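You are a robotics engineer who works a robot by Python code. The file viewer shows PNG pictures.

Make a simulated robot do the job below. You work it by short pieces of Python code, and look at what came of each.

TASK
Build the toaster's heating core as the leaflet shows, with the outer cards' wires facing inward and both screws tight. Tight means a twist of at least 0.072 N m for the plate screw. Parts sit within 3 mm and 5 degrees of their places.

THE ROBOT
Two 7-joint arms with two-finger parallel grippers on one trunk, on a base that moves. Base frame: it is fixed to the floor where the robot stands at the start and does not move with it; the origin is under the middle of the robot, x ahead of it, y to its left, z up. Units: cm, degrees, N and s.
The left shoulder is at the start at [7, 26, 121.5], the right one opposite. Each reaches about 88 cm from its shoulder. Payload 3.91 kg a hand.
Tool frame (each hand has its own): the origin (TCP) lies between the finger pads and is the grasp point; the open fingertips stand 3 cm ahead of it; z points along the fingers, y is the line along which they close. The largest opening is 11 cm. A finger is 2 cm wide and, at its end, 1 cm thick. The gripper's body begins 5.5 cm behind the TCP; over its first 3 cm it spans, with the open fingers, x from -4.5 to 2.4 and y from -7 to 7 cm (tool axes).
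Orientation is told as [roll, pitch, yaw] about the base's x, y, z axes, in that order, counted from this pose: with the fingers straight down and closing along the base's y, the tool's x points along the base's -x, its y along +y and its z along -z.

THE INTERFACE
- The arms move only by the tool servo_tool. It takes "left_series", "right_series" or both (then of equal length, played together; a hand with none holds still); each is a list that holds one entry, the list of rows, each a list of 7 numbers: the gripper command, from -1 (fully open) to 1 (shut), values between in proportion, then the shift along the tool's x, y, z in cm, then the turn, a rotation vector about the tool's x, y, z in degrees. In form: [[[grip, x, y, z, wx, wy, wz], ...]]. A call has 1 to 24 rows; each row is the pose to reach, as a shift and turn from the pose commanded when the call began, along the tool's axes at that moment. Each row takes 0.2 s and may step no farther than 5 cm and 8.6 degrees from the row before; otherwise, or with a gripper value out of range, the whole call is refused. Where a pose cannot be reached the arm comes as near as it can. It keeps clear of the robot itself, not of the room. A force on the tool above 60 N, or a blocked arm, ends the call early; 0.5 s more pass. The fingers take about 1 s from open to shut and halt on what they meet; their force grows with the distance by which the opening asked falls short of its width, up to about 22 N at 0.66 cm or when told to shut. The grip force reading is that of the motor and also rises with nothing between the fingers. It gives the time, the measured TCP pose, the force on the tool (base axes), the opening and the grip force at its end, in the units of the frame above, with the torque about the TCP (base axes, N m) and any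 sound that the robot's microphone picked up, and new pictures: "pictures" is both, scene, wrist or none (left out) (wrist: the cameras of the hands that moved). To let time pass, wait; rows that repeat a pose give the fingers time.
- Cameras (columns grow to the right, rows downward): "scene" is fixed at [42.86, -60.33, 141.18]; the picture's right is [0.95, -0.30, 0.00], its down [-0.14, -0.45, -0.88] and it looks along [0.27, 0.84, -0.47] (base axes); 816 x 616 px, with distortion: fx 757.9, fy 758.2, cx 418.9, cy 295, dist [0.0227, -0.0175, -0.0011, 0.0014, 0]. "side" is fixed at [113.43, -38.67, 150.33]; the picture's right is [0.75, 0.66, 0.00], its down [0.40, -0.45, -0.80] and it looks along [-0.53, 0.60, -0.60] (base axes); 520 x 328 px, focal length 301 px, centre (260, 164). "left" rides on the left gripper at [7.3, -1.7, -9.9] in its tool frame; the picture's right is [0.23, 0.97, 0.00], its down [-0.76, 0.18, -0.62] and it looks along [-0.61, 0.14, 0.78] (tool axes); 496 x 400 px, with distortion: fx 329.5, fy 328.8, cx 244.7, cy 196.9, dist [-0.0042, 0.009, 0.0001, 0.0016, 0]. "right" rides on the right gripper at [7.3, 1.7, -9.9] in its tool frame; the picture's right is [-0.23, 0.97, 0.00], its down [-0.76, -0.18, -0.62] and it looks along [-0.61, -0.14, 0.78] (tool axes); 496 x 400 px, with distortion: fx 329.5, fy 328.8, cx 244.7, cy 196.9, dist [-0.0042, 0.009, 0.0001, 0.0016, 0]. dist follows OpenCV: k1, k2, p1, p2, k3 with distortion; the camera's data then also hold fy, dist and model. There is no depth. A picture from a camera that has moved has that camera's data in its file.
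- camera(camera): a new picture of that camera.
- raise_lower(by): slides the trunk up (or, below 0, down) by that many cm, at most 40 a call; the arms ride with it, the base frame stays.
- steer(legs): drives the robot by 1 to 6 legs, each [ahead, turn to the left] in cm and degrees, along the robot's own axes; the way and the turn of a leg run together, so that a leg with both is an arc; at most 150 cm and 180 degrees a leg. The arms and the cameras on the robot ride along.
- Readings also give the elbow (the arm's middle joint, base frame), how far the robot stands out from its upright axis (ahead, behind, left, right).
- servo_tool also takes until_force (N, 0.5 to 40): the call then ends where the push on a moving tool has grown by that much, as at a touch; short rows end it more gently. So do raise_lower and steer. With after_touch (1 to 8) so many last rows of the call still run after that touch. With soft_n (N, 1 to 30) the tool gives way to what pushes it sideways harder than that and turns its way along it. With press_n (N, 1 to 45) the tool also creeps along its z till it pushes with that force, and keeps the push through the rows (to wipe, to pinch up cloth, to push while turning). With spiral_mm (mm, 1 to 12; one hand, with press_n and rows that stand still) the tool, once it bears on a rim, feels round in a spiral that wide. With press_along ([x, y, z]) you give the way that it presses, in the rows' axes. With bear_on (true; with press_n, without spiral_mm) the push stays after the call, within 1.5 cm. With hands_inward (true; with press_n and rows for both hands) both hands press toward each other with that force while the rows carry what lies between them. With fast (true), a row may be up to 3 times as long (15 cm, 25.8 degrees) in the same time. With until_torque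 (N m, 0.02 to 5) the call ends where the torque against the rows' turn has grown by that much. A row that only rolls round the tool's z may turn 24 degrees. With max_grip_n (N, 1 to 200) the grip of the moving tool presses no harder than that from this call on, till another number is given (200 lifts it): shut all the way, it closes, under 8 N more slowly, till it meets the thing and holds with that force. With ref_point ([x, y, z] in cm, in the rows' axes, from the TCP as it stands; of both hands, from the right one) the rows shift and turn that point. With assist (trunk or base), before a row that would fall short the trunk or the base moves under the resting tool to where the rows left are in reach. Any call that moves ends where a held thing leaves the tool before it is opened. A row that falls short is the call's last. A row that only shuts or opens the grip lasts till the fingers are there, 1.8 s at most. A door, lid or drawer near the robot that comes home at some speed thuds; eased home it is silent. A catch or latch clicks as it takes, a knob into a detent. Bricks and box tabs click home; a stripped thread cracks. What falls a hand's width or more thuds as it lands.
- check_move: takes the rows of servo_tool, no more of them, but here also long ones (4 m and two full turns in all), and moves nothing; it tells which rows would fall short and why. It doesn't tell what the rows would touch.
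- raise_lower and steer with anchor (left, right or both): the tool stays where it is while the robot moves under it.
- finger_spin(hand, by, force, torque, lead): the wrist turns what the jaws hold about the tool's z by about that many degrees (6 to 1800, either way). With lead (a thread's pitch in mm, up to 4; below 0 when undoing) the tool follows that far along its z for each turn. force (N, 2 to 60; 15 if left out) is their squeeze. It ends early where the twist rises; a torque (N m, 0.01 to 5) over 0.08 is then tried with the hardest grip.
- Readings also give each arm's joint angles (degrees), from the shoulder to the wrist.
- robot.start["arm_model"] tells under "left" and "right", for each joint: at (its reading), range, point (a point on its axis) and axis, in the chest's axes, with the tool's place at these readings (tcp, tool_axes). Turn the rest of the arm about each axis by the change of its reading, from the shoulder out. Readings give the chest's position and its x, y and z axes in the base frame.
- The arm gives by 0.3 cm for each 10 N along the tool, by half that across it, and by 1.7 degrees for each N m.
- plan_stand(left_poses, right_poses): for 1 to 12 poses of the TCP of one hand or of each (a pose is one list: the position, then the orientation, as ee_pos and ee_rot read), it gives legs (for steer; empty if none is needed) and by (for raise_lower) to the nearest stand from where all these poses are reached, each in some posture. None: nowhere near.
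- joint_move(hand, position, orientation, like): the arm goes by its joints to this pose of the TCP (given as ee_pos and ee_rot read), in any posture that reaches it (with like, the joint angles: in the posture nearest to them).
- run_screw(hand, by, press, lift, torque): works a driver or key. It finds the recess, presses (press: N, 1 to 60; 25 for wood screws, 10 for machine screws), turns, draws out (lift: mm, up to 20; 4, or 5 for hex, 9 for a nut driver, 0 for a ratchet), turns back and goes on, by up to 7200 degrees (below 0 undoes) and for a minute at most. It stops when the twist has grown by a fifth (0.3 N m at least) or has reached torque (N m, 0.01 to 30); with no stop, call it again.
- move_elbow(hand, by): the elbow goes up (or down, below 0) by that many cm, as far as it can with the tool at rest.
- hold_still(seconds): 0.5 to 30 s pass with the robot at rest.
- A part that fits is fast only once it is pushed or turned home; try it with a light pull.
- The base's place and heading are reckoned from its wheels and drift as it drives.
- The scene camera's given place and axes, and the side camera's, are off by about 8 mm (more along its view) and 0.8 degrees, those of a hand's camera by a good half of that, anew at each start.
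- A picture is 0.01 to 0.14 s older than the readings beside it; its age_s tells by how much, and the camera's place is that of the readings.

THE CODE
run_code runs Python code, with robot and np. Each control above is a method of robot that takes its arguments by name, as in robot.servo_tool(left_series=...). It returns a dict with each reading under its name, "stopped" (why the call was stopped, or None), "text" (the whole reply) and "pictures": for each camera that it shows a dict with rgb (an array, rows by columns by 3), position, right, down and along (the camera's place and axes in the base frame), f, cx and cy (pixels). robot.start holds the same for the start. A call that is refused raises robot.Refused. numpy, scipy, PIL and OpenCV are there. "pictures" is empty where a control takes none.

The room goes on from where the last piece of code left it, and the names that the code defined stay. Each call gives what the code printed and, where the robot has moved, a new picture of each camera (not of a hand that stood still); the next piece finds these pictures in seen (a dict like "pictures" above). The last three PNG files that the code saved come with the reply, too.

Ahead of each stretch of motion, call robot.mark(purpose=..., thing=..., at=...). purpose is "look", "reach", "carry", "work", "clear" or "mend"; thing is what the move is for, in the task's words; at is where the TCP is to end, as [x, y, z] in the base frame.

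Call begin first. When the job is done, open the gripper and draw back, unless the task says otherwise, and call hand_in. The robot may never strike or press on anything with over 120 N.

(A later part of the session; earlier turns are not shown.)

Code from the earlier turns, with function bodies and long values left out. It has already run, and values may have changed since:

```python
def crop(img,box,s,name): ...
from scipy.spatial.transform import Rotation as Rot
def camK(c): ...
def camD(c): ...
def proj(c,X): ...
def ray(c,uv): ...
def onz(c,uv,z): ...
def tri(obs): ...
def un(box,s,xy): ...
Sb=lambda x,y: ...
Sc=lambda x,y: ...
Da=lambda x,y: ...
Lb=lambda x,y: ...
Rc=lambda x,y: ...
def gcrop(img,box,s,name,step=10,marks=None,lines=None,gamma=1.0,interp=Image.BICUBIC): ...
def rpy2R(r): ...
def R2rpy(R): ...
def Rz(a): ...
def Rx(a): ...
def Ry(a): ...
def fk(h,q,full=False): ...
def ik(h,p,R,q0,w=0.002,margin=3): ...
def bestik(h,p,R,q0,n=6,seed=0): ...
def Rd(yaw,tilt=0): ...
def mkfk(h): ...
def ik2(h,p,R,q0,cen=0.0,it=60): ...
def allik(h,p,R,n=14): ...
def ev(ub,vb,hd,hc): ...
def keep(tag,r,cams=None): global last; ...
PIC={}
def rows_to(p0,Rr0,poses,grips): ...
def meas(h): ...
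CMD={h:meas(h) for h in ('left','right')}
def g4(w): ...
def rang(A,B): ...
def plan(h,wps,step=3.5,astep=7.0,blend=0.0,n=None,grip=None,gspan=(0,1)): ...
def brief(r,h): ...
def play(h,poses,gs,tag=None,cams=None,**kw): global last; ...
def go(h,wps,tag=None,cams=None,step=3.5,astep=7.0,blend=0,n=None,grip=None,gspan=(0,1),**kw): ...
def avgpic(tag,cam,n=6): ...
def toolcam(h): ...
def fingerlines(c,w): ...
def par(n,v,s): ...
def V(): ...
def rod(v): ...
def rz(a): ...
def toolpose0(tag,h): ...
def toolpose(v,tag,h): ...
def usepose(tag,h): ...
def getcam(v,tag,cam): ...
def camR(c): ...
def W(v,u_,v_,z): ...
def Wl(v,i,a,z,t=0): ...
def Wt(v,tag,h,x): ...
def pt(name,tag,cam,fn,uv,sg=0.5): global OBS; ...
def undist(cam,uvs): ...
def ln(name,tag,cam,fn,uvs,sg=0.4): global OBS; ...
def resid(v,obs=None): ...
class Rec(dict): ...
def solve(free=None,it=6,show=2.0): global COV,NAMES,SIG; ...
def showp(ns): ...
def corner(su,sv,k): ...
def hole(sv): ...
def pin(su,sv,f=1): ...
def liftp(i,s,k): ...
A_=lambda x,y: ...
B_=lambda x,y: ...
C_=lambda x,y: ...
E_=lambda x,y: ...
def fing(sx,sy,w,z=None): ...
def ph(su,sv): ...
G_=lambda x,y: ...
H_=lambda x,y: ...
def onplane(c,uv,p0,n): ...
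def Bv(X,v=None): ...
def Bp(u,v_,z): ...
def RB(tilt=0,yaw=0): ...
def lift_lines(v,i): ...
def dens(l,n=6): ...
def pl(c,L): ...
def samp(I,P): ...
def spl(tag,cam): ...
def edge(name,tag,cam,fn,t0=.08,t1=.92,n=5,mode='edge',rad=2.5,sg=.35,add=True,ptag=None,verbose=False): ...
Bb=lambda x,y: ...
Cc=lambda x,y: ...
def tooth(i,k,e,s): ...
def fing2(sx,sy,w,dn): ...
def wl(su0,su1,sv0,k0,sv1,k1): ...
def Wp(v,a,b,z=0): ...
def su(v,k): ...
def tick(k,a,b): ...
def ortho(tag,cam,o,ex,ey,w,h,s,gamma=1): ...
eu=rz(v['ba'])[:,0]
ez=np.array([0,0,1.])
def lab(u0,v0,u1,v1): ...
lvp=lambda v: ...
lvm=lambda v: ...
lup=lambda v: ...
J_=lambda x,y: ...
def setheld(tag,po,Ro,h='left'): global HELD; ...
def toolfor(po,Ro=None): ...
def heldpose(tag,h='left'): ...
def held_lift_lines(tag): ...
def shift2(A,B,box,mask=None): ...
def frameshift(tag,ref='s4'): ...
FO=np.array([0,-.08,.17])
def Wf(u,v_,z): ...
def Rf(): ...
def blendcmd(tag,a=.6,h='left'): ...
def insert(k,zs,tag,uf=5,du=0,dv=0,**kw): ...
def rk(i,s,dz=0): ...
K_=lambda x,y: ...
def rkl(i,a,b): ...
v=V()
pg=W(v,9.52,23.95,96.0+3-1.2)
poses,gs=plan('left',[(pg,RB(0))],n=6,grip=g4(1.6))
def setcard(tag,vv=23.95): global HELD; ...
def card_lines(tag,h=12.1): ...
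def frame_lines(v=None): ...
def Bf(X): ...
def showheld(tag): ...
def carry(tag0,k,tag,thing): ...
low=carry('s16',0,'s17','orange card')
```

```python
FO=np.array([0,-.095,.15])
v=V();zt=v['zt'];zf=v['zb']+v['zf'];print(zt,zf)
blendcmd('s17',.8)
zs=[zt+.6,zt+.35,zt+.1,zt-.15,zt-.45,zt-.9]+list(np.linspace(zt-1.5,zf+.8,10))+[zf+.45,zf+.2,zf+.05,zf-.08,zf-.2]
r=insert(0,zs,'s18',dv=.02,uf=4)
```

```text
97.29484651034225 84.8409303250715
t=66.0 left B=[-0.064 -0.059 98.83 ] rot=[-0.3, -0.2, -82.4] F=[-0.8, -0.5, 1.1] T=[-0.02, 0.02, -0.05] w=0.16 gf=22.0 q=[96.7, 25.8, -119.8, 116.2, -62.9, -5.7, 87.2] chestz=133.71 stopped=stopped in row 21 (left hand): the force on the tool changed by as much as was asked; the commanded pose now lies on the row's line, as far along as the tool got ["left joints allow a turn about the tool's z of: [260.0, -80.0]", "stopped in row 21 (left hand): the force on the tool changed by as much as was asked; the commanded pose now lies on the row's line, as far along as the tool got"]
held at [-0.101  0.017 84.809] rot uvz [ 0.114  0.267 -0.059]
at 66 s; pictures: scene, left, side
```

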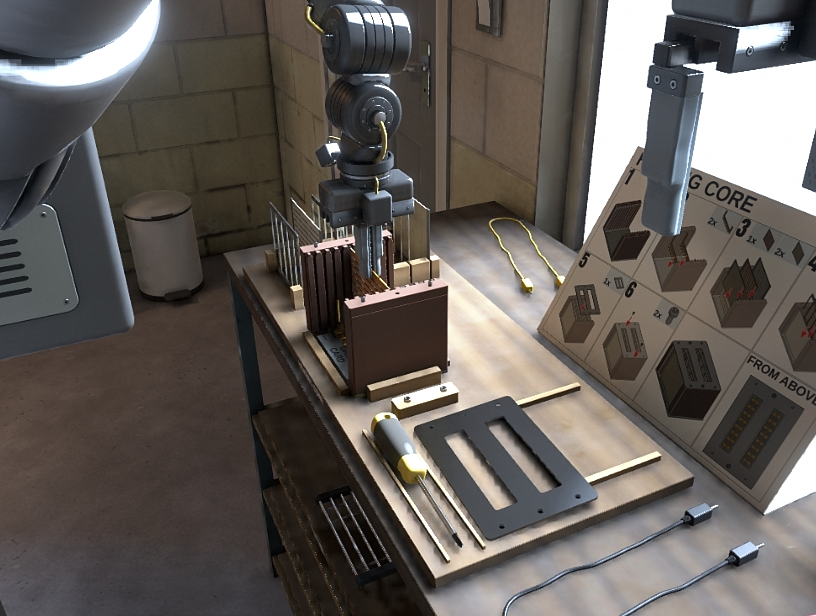

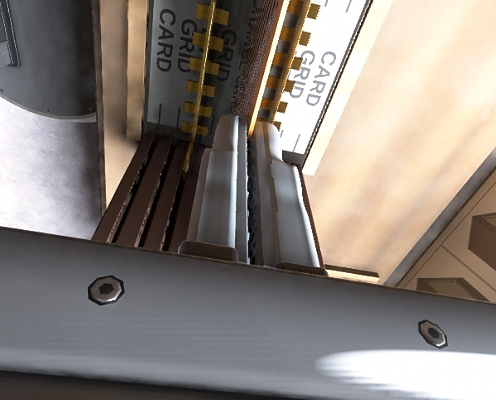

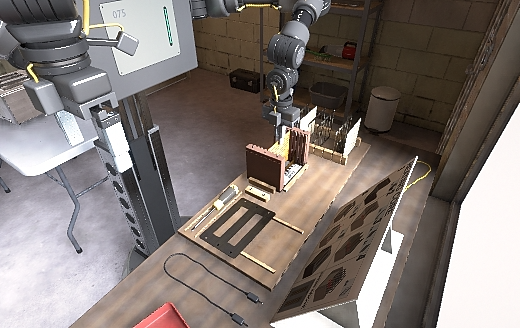

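```python
def fetch(tag0,i,tag,thing,prev,depth=1.2,wopen=1.6,ztop=96.0):
    v=V();CMD['left']=toolpose(v,tag0,'left');p0,Rr=CMD['left']
    robot.mark(purpose='clear',thing=prev,at=list(map(float,p0+ez*2)))
    play('left',[(p0,Rr),(p0+ez*.7,Rr),(p0+ez*2.0,Rr)],[g4(wopen)]*3)
    pg=W(v,-4.8+3.59*(i-1),23.95,ztop+3-depth)
    robot.mark(purpose='reach',thing=thing,at=list(map(float,pg)))
    poses,gs=plan('left',[(np.r_[p0[:2],104.0],RB(0)),(np.r_[pg[:2],103.5],RB(0)),(pg,RB(0))],step=2.8,blend=1.0,grip=g4(1.8),gspan=(.2,.6))
    r=play('left',poses+[poses[-1]]*2,gs+[gs[-1],1.0],tag=tag)
    print(Bv(pg),Bv(toolpose(v,tag,'left')[0]),R2rpy(toolpose(v,tag,'left')[1]))
    return r
r=fetch('s18',2,'s19','outer card','orange card')
assert 0.08<r['left_width']<0.35 and abs(r['left_contact_force'][2])<4
low=carry('s19',4,'s20','outer card')
frameshift('s19')
```

```text
t=67.2 left B=[ -0.116   0.008 100.86 ] rot=[-0.2, -0.2, -82.4] F=[0.1, 0.3, -0.3] T=[0.0, -0.01, 0.01] w=1.64 gf=0.0 q=[98.9, 26.3, -118.6, 117.9, -64.3, -3.8, 88.6] chestz=133.71 stopped=None ["left joints allow a turn about the tool's z of: [260.0, -80.0]"]
t=71.3 left B=[-1.089 24.036 97.69 ] rot=[0.1, 0.0, -82.5] F=[0.0, -0.3, 0.2] T=[0.02, 0.03, 0.0] w=0.17 gf=21.3 q=[98.1, 60.5, -124.1, 110.0, -63.0, -5.1, 46.9] chestz=133.98 stopped=None ["left joints allow a turn about the tool's z of: [220.0, -120.0]"]
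[-1.21 23.95 97.8 ] [-1.106 23.978 97.654] [  0.119  -0.027 -82.451]
t=75.6 left B=[  5.239   0.073 111.98 ] rot=[0.1, 0.0, -82.5] F=[-0.1, -0.2, -2.1] T=[-0.01, -0.02, 0.05] w=0.16 gf=22.1 q=[112.0, 26.2, -114.9, 110.9, -69.2, 13.1, 82.7] chestz=133.77 stopped=None ["left joints allow a turn about the tool's z of: [260.0, -90.0]"]
held at [ 5.26   0.053 98.086] rot uvz [-0.024 -0.091 -0.176]
s19 (388, 288, 405, 297) px [0.58 0.19] cc 0.979 duv [ 0.044 -0.076]
s19 (342, 294, 372, 314) px [0.47 0.43] cc 0.981 duv [ 0.012 -0.123]
s19 (424, 281, 450, 294) px [0.47 0.23] cc 0.999 duv [ 0.025 -0.08 ]
s19 (338, 237, 356, 244) px [0.26 0.1 ] cc 0.979 duv [ 0.021 -0.05 ]
s19 (298, 241, 324, 258) px [0.07 0.29] cc 0.993 duv [-0.02  -0.094]
at 76 s; pictures: scene, left, side, a.png, b.png
```

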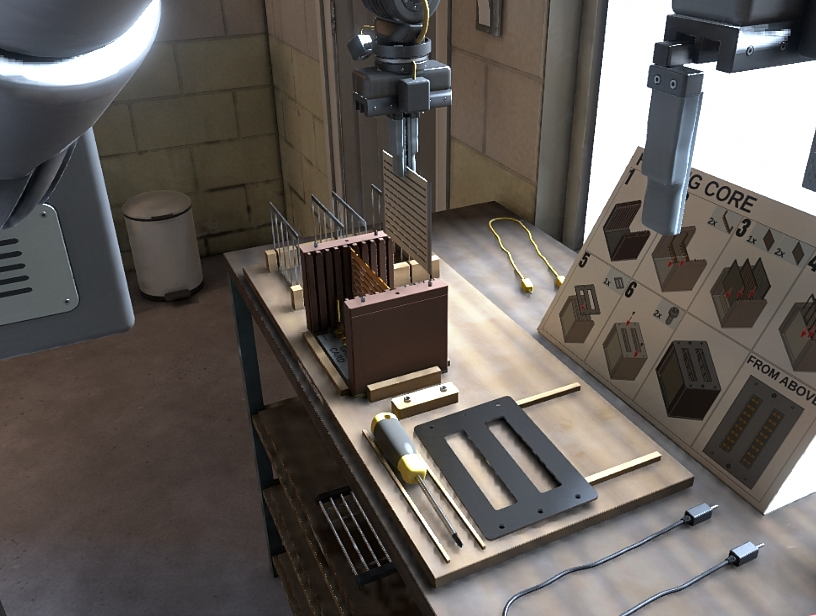

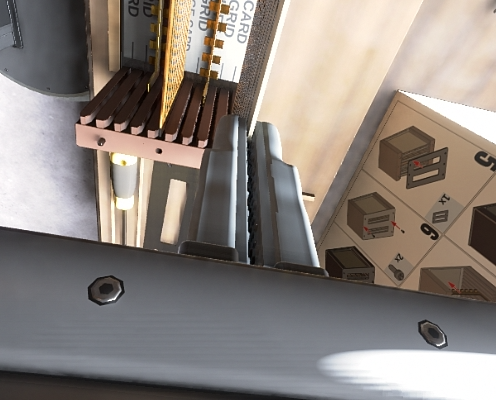

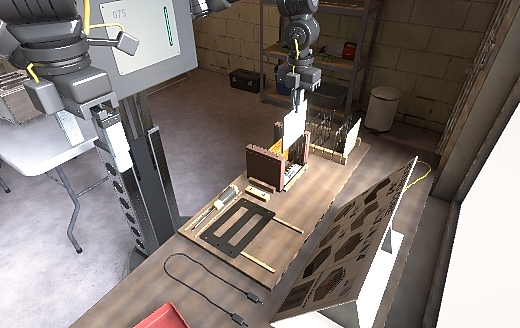

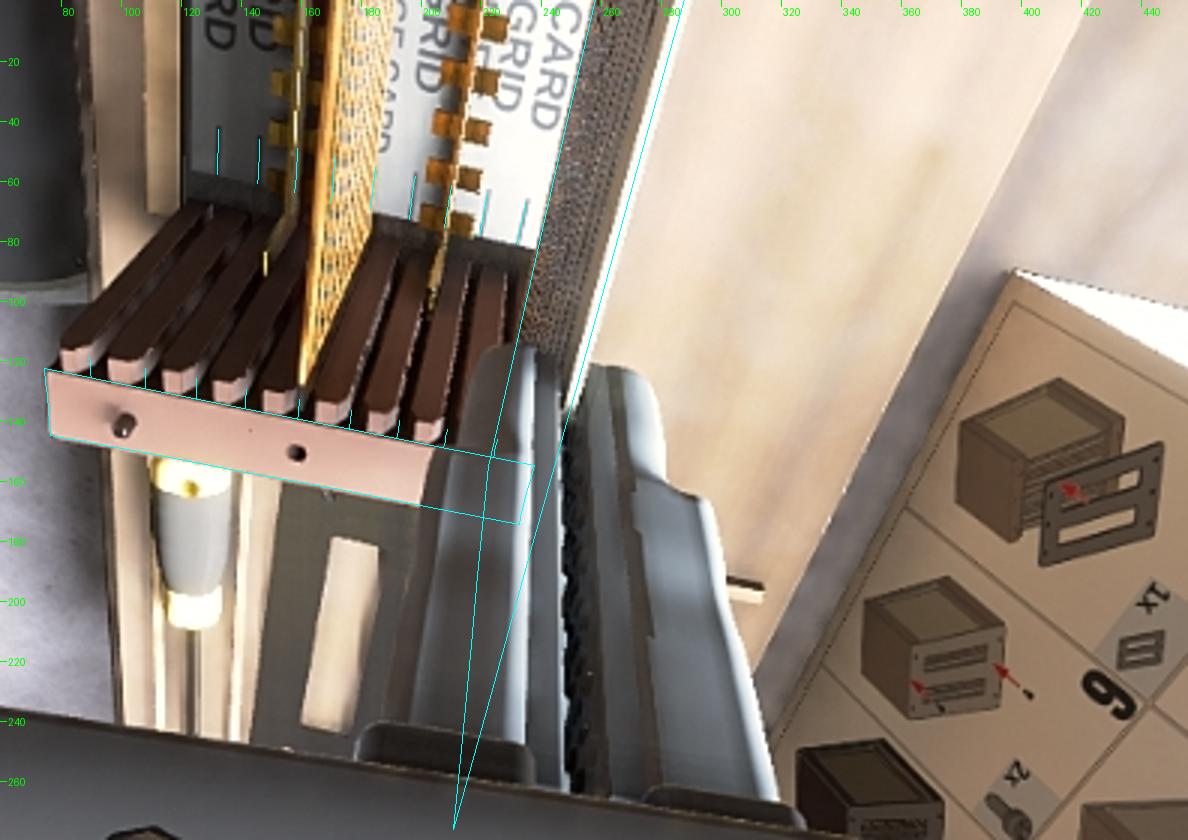

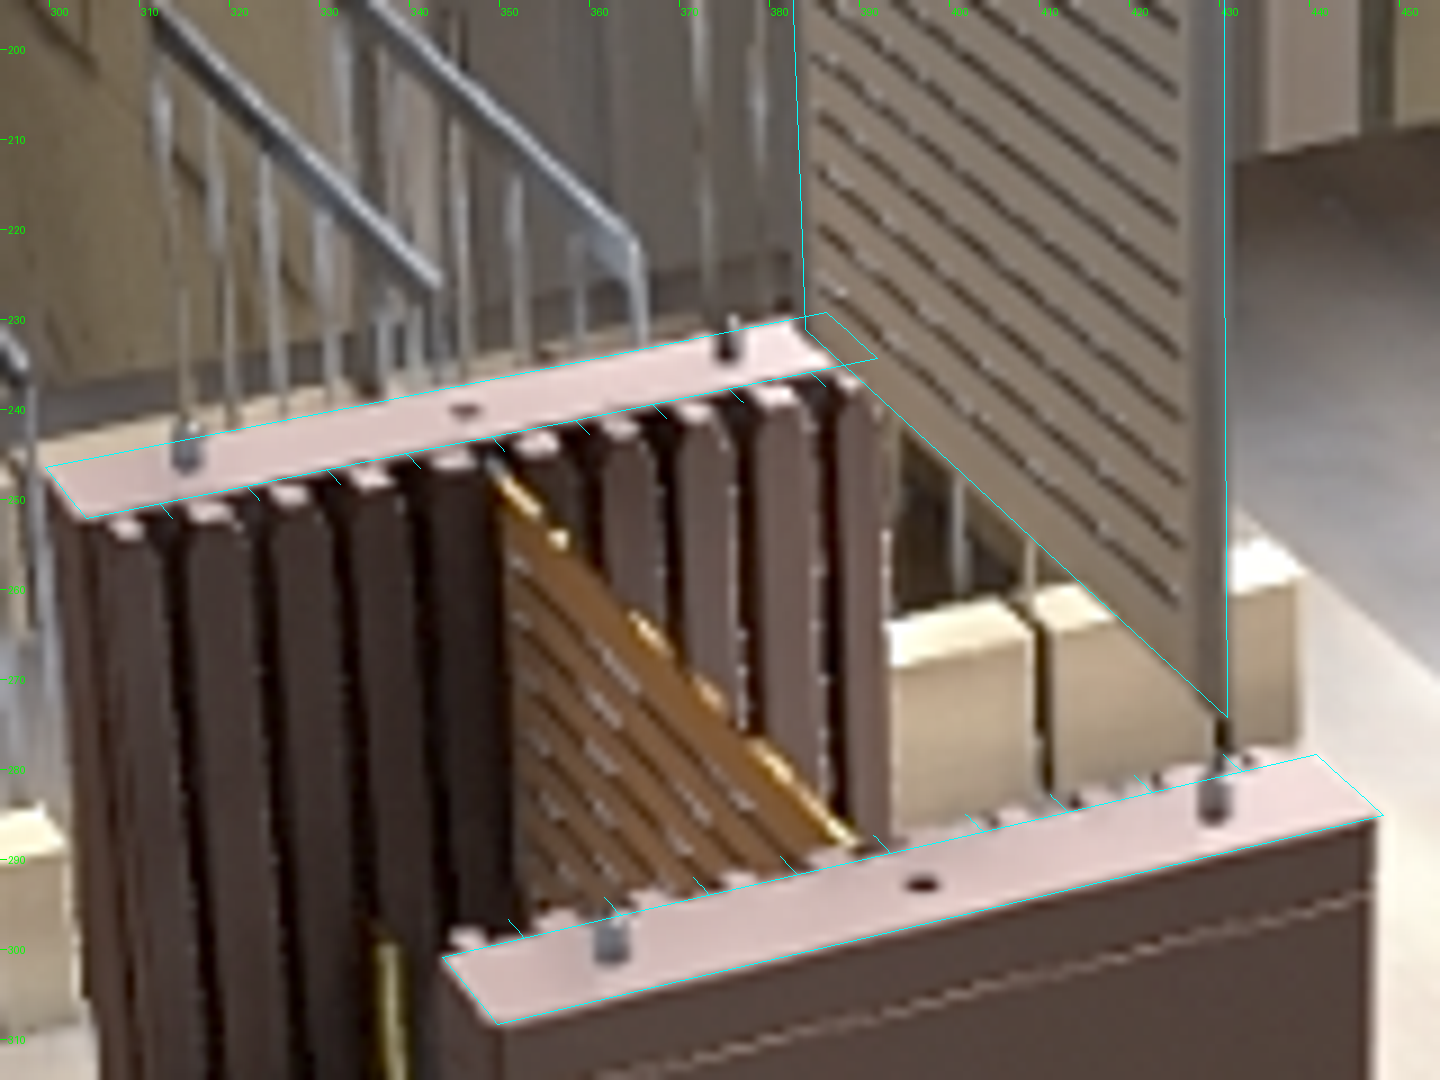

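```python
zs=[zt+.6,zt+.35,zt+.1,zt-.15,zt-.45,zt-.9]+list(np.linspace(zt-1.5,zf+.8,10))+[zf+.45,zf+.2,zf+.0,zf-.15,zf-.3]
blendcmd('s20',.7)
r=insert(4,zs,'s21',uf=4)
zb_=Bv(heldpose('s21')[0])[2]
assert abs(zb_-84.82)<.2, zb_
r=fetch('s21',7,'s22','second outer card','outer card')
assert 0.08<r['left_width']<0.35 and abs(r['left_contact_force'][2])<4
low=carry('s22',-4,'s23','second outer card')
gcrop(PIC['s23','side']['rgb'],(230,70,370,200),8,'c.png',10,gamma=2)
```

```text
t=82.5 left B=[ 5.297 -0.096 98.63 ] rot=[0.0, 0.0, -82.5] F=[-0.9, 0.2, 0.3] T=[-0.04, 0.01, 0.03] w=0.16 gf=22.3 q=[96.9, 23.9, -120.2, 104.3, -61.8, -0.4, 78.4] chestz=133.45 stopped=stopped in row 21 (left hand): the force on the tool changed by as much as was asked; the commanded pose now lies on the row's line, as far along as the tool got ["left joints allow a turn about the tool's z of: [260.0, -100.0]", "stopped in row 21 (left hand): the force on the tool changed by as much as was asked; the commanded pose now lies on the row's line, as far along as the tool got"]
held at [ 5.309 -0.045 84.8  ] rot uvz [-0.01  -0.056 -0.119]
t=84.0 left B=[  5.538  -0.108 100.6  ] rot=[0.1, 0.0, -82.5] F=[0.7, -0.4, 1.0] T=[-0.04, 0.03, -0.04] w=1.54 gf=0.1 q=[99.0, 24.3, -119.0, 105.5, -63.4, 1.4, 79.2] chestz=133.45 stopped=None ["left joints allow a turn about the tool's z of: [260.0, -90.0]"]
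t=88.5 left B=[16.708 24.122 97.88 ] rot=[0.0, 0.0, -82.4] F=[0.6, 1.3, 1.1] T=[-0.02, -0.03, -0.03] w=0.15 gf=21.8 q=[93.6, 36.1, -124.6, 62.2, -61.9, 17.2, 29.4] chestz=133.47 stopped=None ["left joints allow a turn about the tool's z of: [210.0, -160.0]"]
[16.74 23.95 97.8 ] [16.744 24.116 97.812] [ -0.013  -0.032 -82.405]
t=93.5 left B=[ -5.146   0.112 112.19 ] rot=[-0.1, -0.1, -82.4] F=[-0.6, -0.2, -0.3] T=[0.0, 0.02, -0.01] w=0.15 gf=21.6 q=[114.5, 28.9, -111.7, 135.3, -68.4, 8.6, 103.8] chestz=133.44 stopped=None ["left joints allow a turn about the tool's z of: [270.0, -60.0]"]
held at [-5.254  0.061 98.134] rot uvz [-0.004  0.063 -0.057]
at 93 s; pictures: scene, left, side, a.png, b.png, c.png
```

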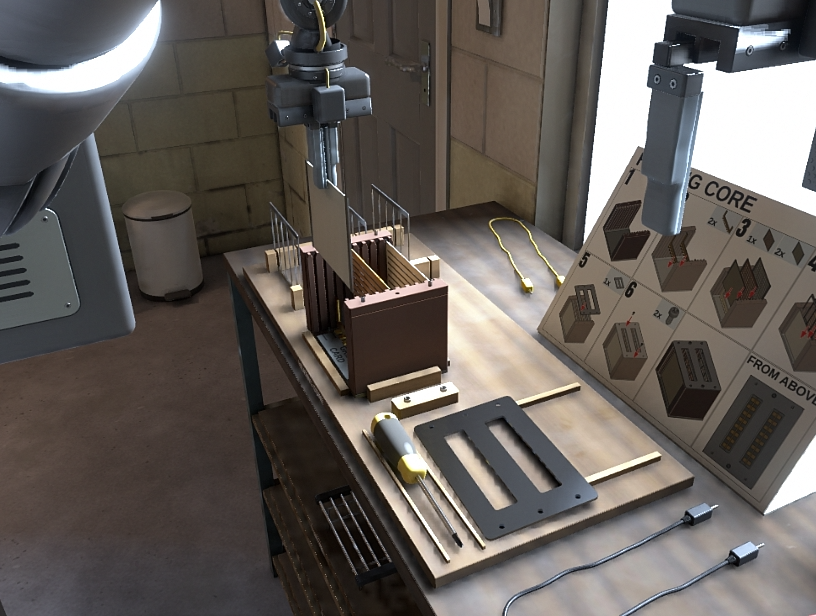

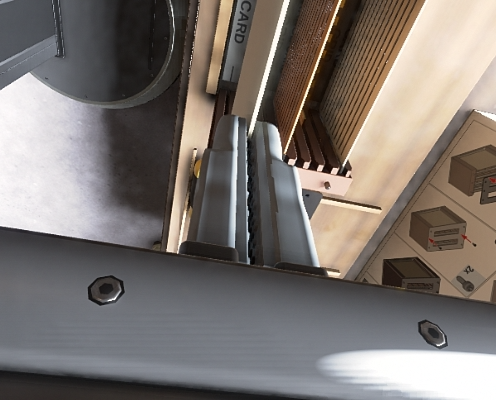

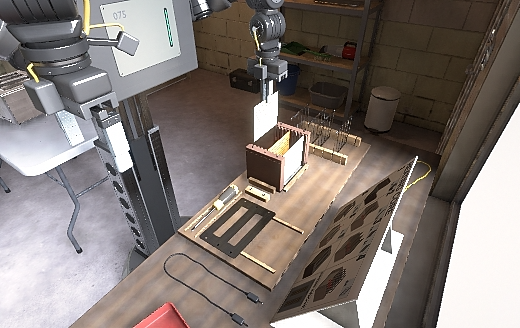

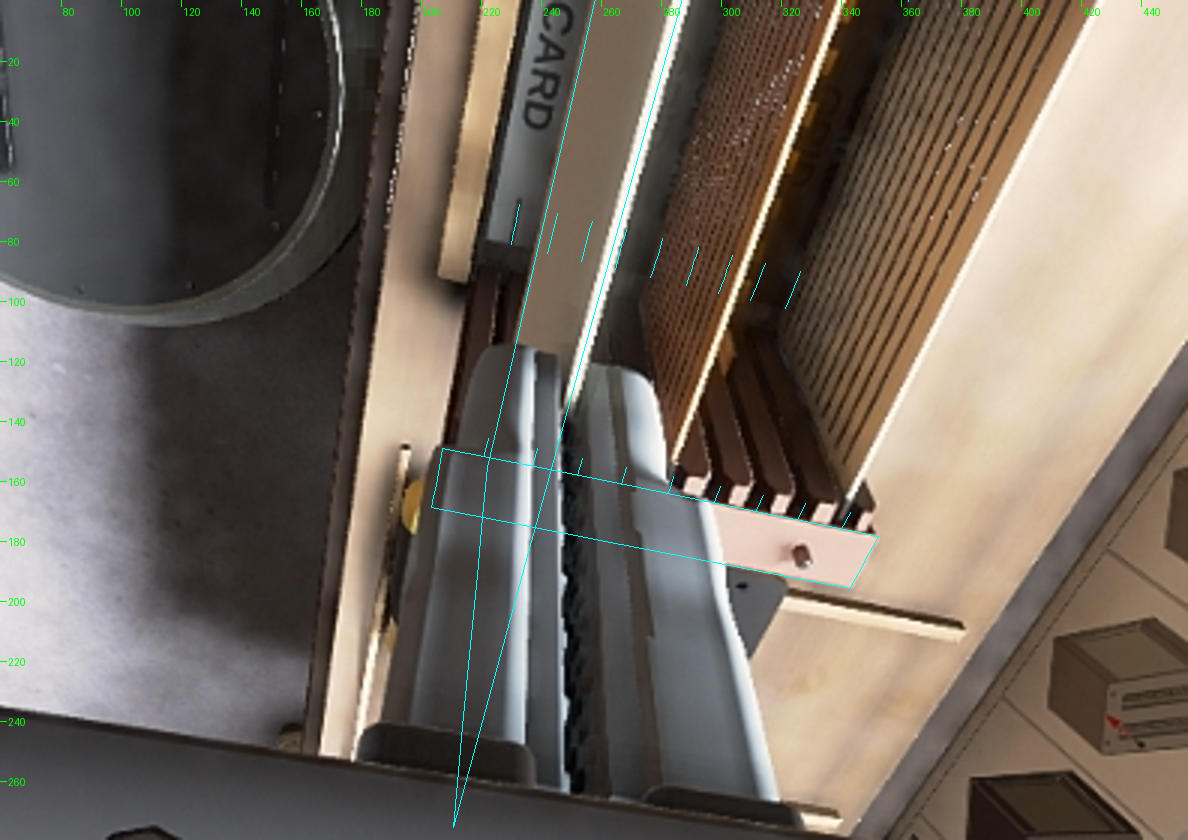

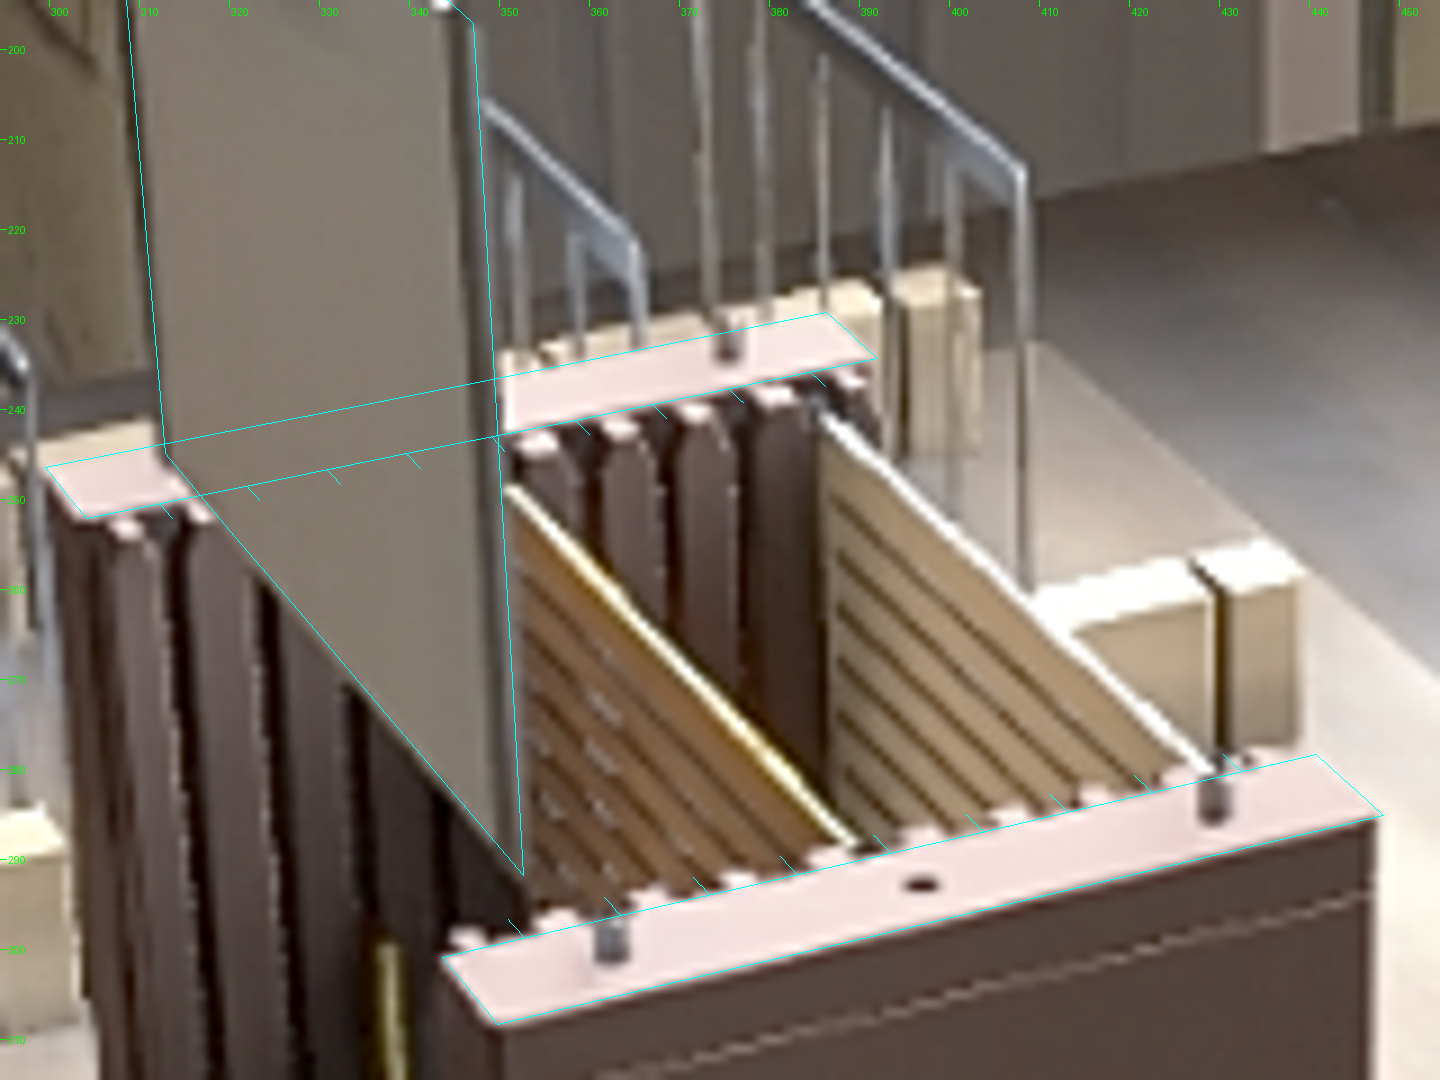

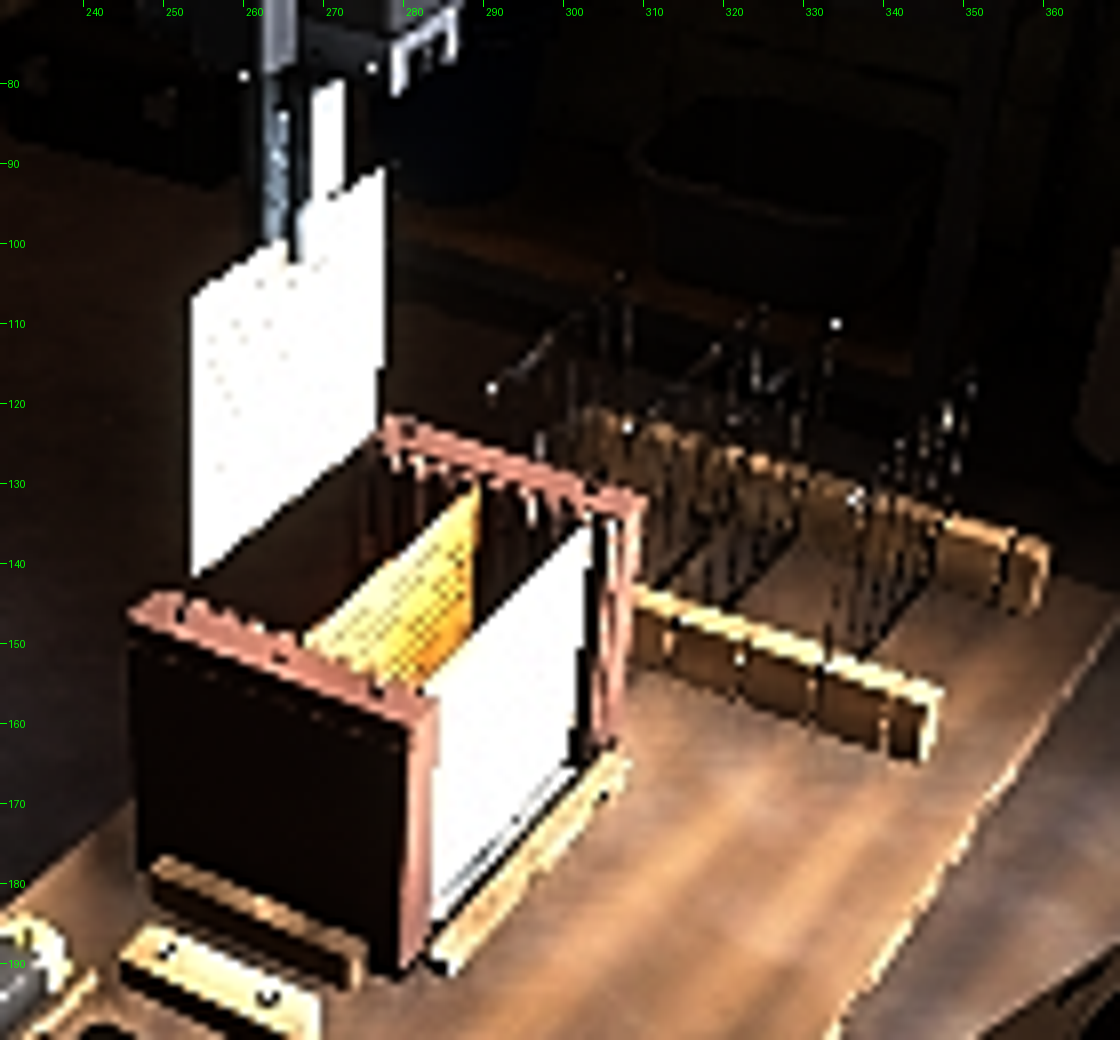

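```python
blendcmd('s23',.7)
r=insert(-4,zs,'s24',uf=4)
zb_=Bv(heldpose('s24')[0])[2]
assert abs(zb_-84.82)<.2, zb_
r=fetch('s24',1,'s25','grid','second outer card',depth=.85,ztop=95.88)
assert 0.08<r['left_width']<0.4 and abs(r['left_contact_force'][2])<4
low=carry('s25',-3,'s26','grid')
frameshift('s25')
```

```text
t=100.5 left B=[-5.41  -0.055 98.79 ] rot=[0.0, -0.1, -81.8] F=[-1.3, -0.2, 0.2] T=[-0.02, -0.01, 0.0] w=0.15 gf=22.1 q=[95.9, 26.0, -119.8, 127.5, -64.6, -11.7, 97.9] chestz=133.58 stopped=stopped in row 21 (left hand): the force on the tool changed by as much as was asked; the commanded pose now lies on the row's line, as far along as the tool got ["left joints allow a turn about the tool's z of: [270.0, -70.0]", "stopped in row 21 (left hand): the force on the tool changed by as much as was asked; the commanded pose now lies on the row's line, as far along as the tool got"]
held at [-5.477 -0.131 84.833] rot uvz [-0.056  0.078  0.457]
t=101.7 left B=[ -5.255  -0.025 100.95 ] rot=[0.1, -0.2, -81.8] F=[-0.8, -0.4, -0.4] T=[0.0, 0.01, 0.01] w=1.55 gf=0.2 q=[98.6, 26.5, -118.5, 129.3, -65.7, -9.1, 99.3] chestz=133.58 stopped=None ["left joints allow a turn about the tool's z of: [270.0, -70.0]"]
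t=106.0 left B=[-4.56  23.953 97.89 ] rot=[-0.1, -0.3, -82.7] F=[-0.6, 0.6, 0.5] T=[0.0, 0.01, 0.03] w=0.17 gf=21.7 q=[99.1, 64.6, -124.1, 117.1, -64.9, -7.7, 49.2] chestz=133.49 stopped=None ["left joints allow a turn about the tool's z of: [220.0, -120.0]"]
[-4.8  23.95 98.03] [-4.564 23.978 97.903] [ -0.156  -0.235 -82.63 ]
t=110.5 left B=[ -4.093  -0.159 112.04 ] rot=[0.0, -0.3, -82.2] F=[0.1, -0.4, -0.9] T=[-0.02, -0.04, -0.01] w=0.17 gf=22.2 q=[115.7, 27.9, -115.0, 132.6, -65.6, 8.5, 101.6] chestz=133.67 stopped=None ["left joints allow a turn about the tool's z of: [270.0, -70.0]"]
held at [-4.105 -0.078 97.925] rot uvz [-0.045  0.013  0.104]
s25 (388, 288, 405, 297) px [0.58 0.21] cc 0.98 duv [ 0.041 -0.082]
s25 (342, 294, 372, 314) px [0.44 0.32] cc 0.969 duv [ 0.019 -0.096]
s25 (424, 281, 450, 294) px [0.47 0.22] cc 0.998 duv [ 0.027 -0.079]
s25 (338, 237, 356, 244) px [0.17 0.07] cc 0.964 duv [ 0.013 -0.035]
s25 (298, 241, 324, 258) px [-0.24 -0.49] cc 0.895 duv [0.021 0.169]
at 111 s; pictures: scene, left, side, a.png, b.png
```

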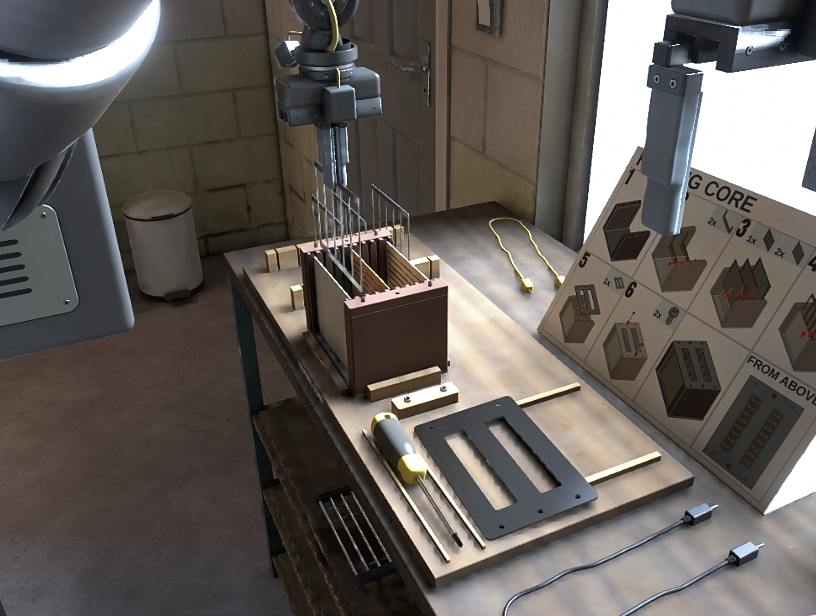

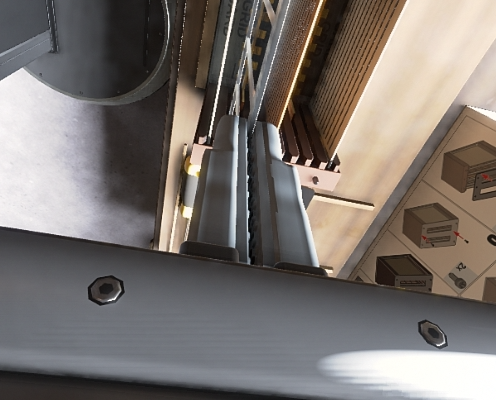

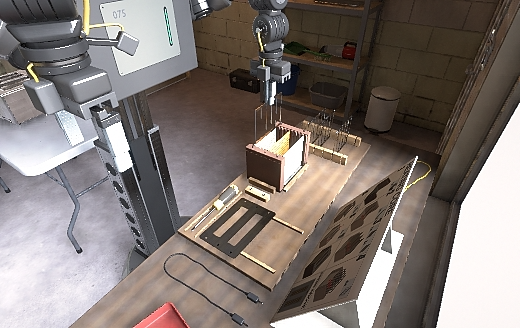

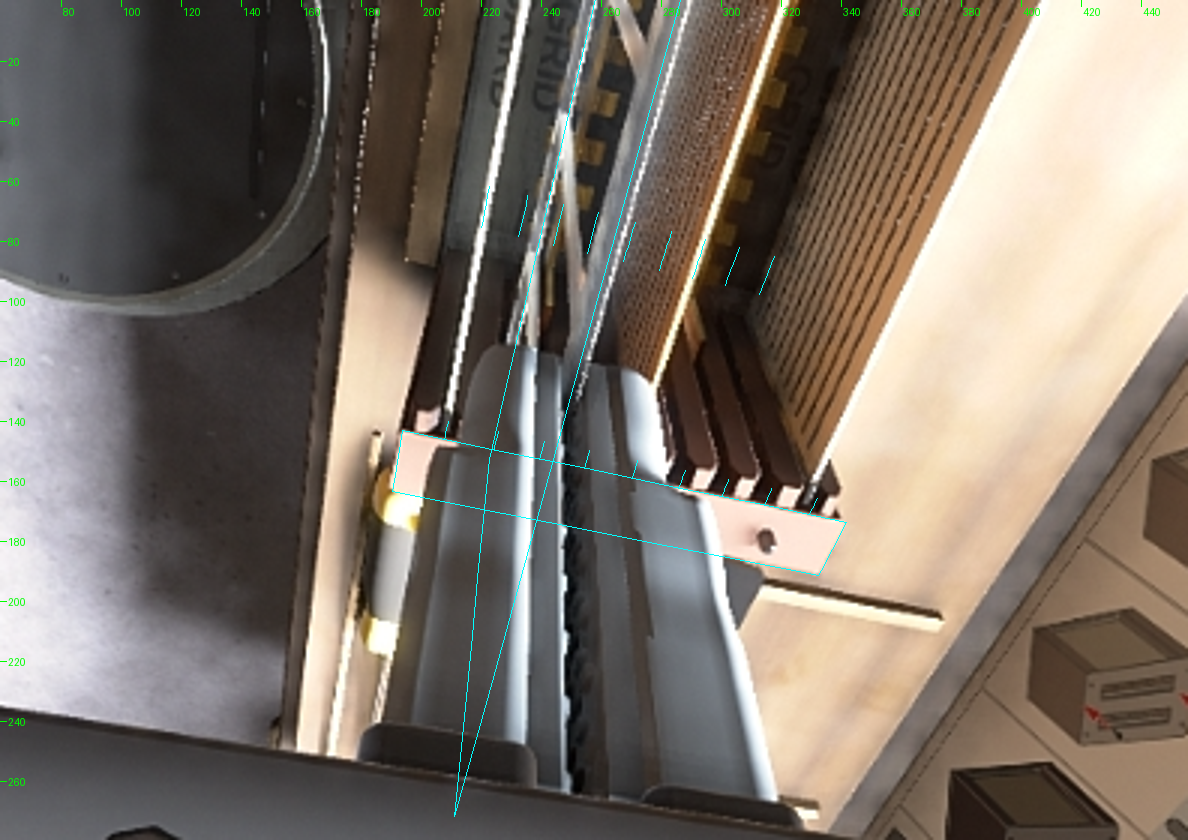

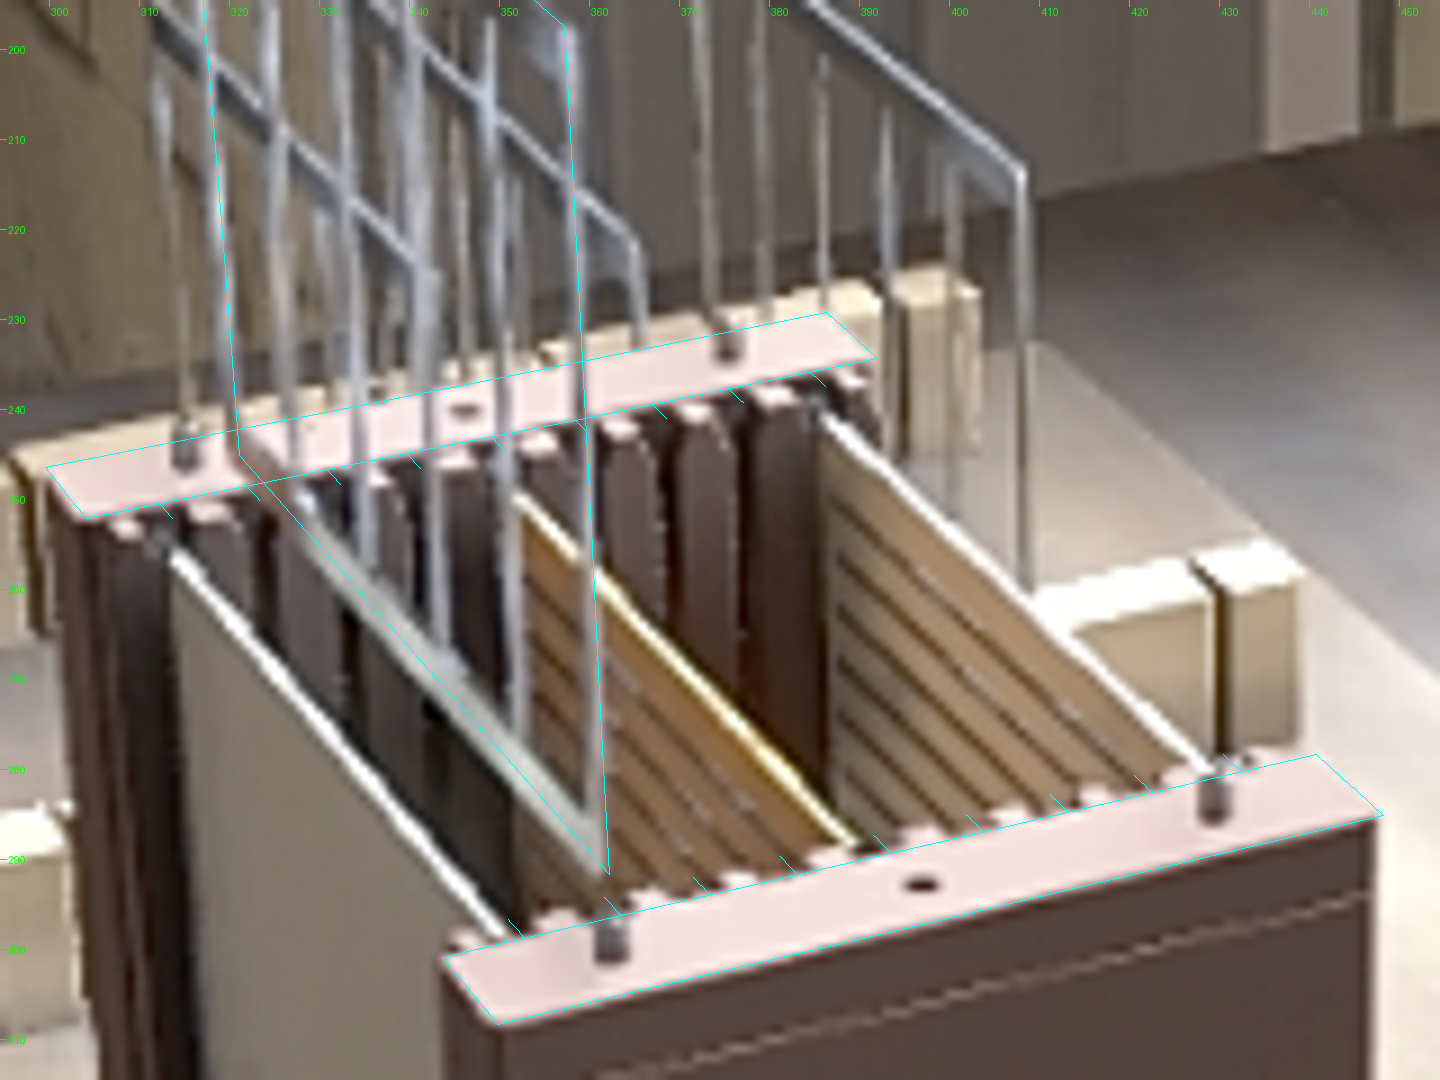

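```python
zg=[zt+.55,zt+.35,zt+.1,zt-.15,zt-.45,zt-.9]+list(np.linspace(zt-1.5,zf+1.7,9))+[zf+1.35,zf+1.1,zf+.85,zf+.6,zf+.35,zf+.15,zf-.02,zf-.17,zf-.3]
blendcmd('s26',.75)
r=insert(-3,zg,'s27',uf=4,du=.04,dv=.02)
gcrop(PIC['s27','scene']['rgb'],(295,215,415,315),10,'b.png',10,gamma=.7)
```

```text
t=117.9 left B=[-3.726 -0.208 99.07 ] rot=[0.0, -0.3, -82.3] F=[-0.1, 0.1, -0.6] T=[0.02, 0.0, -0.03] w=0.17 gf=22.2 q=[97.5, 25.5, -121.9, 124.5, -61.9, -10.0, 94.6] chestz=133.73 stopped=stopped in row 24 (left hand): the force on the tool changed by as much as was asked; the commanded pose now lies on the row's line, as far along as the tool got ["left joints allow a turn about the tool's z of: [270.0, -80.0]", "stopped in row 24 (left hand): the force on the tool changed by as much as was asked; the commanded pose now lies on the row's line, as far along as the tool got"]
held at [-3.813 -0.067 84.92 ] rot uvz [-0.043 -0.005  0.055]
at 118 s; pictures: scene, left, side, b.png
```

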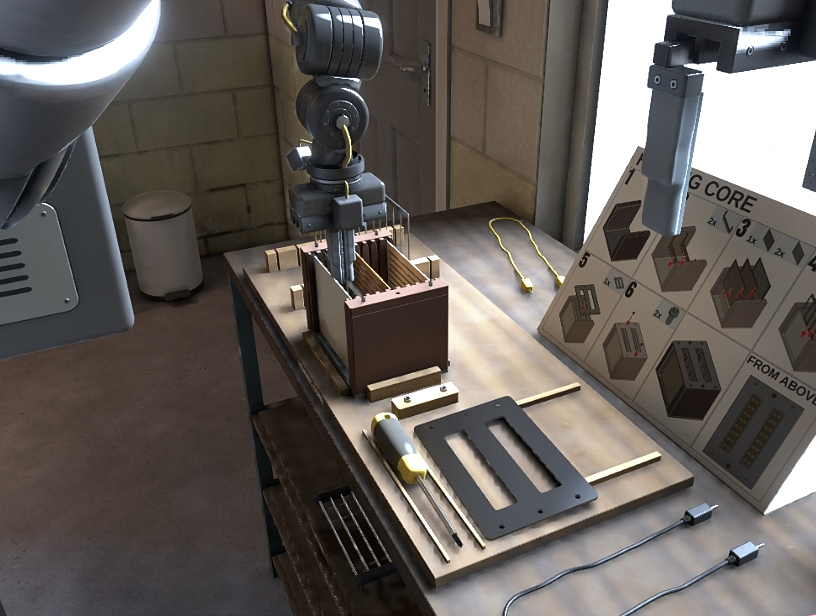

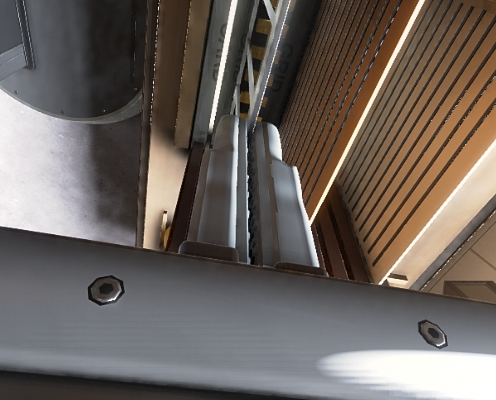

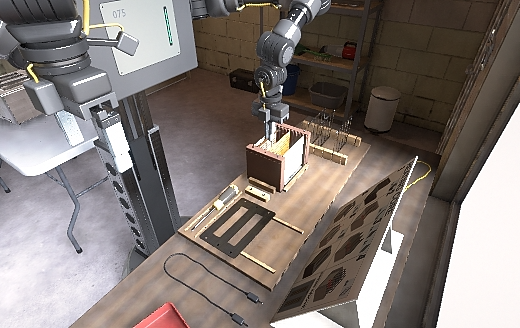

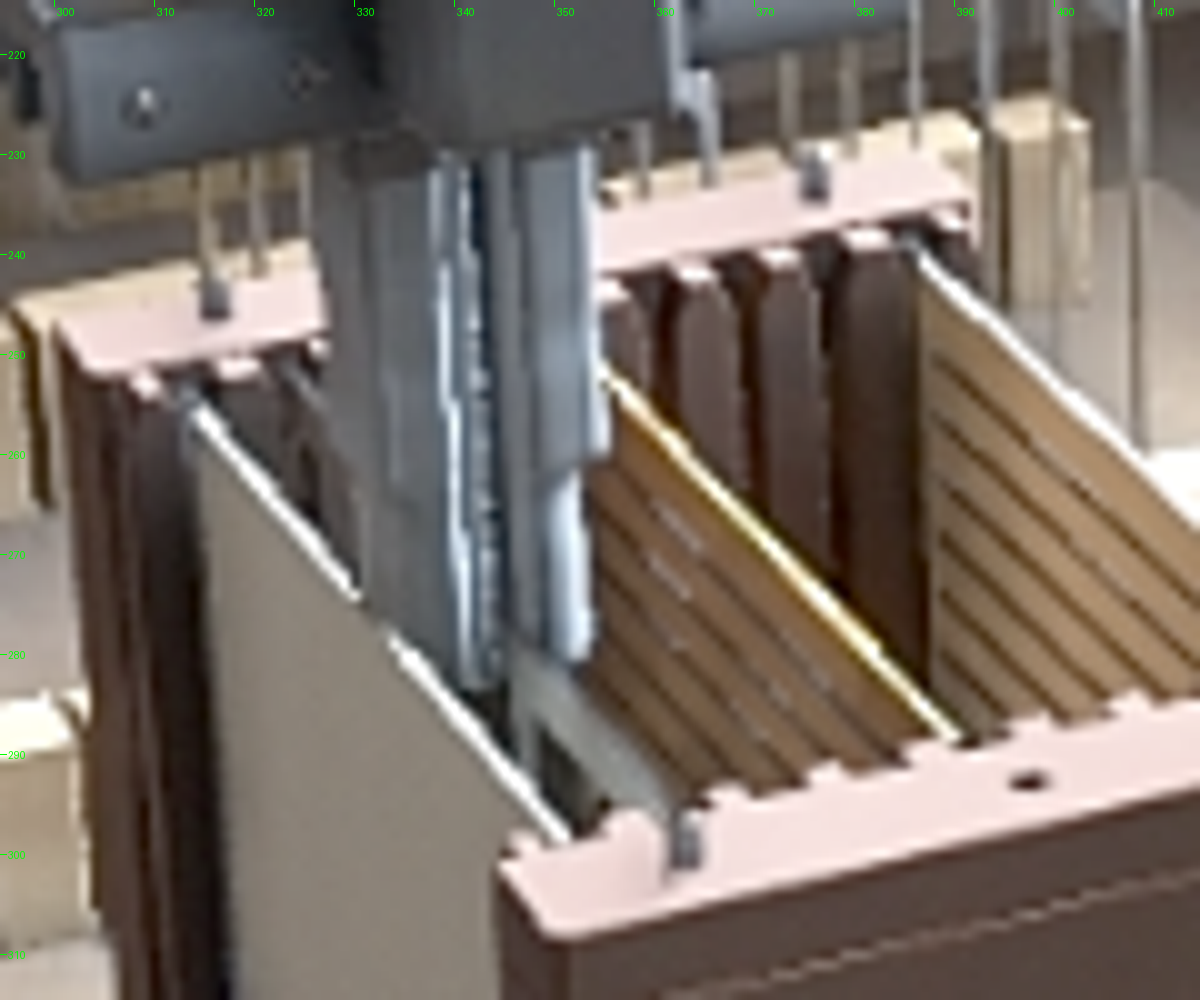

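```python
def fetchg(tag0,i,tag,thing,prev,du=0):
    v=V();CMD['left']=toolpose(v,tag0,'left');p0,Rr=CMD['left'];p0=p0+eu*du
    robot.mark(purpose='clear',thing=prev,at=list(map(float,p0+ez*2)))
    play('left',[(p0,Rr),(p0,Rr),(p0+ez*.7,Rr),(p0+ez*2.0,Rr)],[g4(.56)]*4,tag=tag+'c',cams=['left','scene'])
    pg=W(v,-4.8+3.59*(i-1)-.08,23.95,95.88+3-.85)
    robot.mark(purpose='reach',thing=thing,at=list(map(float,pg)))
    poses,gs=plan('left',[(np.r_[p0[:2],104.0],RB(0)),(np.r_[pg[:2],103.5],RB(0)),(pg,RB(0))],step=2.8,blend=1.0,grip=g4(1.8),gspan=(.15,.6))
    r=play('left',poses+[poses[-1]]*2,gs+[gs[-1],1.0],tag=tag)
    print(Bv(pg),Bv(toolpose(v,tag,'left')[0]),R2rpy(toolpose(v,tag,'left')[1]))
    return r
r=fetchg('s27',3,'s28','second grid','grid')
assert 0.08<r['left_width']<0.4 and abs(r['left_contact_force'][2])<4
low=carry('s28',-1,'s29','second grid')
gcrop(PIC['s28','scene']['rgb'],(295,215,455,315),9,'c.png',10,gamma=.7)
```

```text
t=119.2 left B=[ -3.784  -0.039 101.02 ] rot=[0.1, -0.3, -82.2] F=[0.0, 1.0, -0.6] T=[0.02, -0.01, -0.01] w=0.5 gf=0.0 q=[100.1, 26.1, -120.6, 126.3, -63.1, -7.6, 96.0] chestz=133.73 stopped=None ["left joints allow a turn about the tool's z of: [270.0, -70.0]"]
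t=123.3 left B=[ 2.439 24.011 98.16 ] rot=[-0.2, 0.1, -82.7] F=[0.1, 0.2, 0.0] T=[0.02, -0.03, 0.05] w=0.15 gf=22.3 q=[97.9, 56.3, -123.3, 102.6, -63.2, -1.2, 44.3] chestz=133.92 stopped=None ["left joints allow a turn about the tool's z of: [220.0, -130.0]"]
[ 2.3  23.95 98.03] [ 2.379 24.048 98.085] [ -0.199   0.106 -82.627]
t=127.7 left B=[ -1.324   0.028 112.2  ] rot=[0.0, 0.2, -82.5] F=[0.2, 0.1, 0.5] T=[0.0, 0.03, 0.01] w=0.15 gf=22.0 q=[114.4, 27.9, -114.2, 126.6, -67.7, 10.1, 95.7] chestz=133.88 stopped=None ["left joints allow a turn about the tool's z of: [270.0, -70.0]"]
held at [-1.45  -0.04  97.963] rot uvz [ 0.071  0.036 -0.23 ]
at 128 s; pictures: scene, left, side, a.png, b.png, c.png
```

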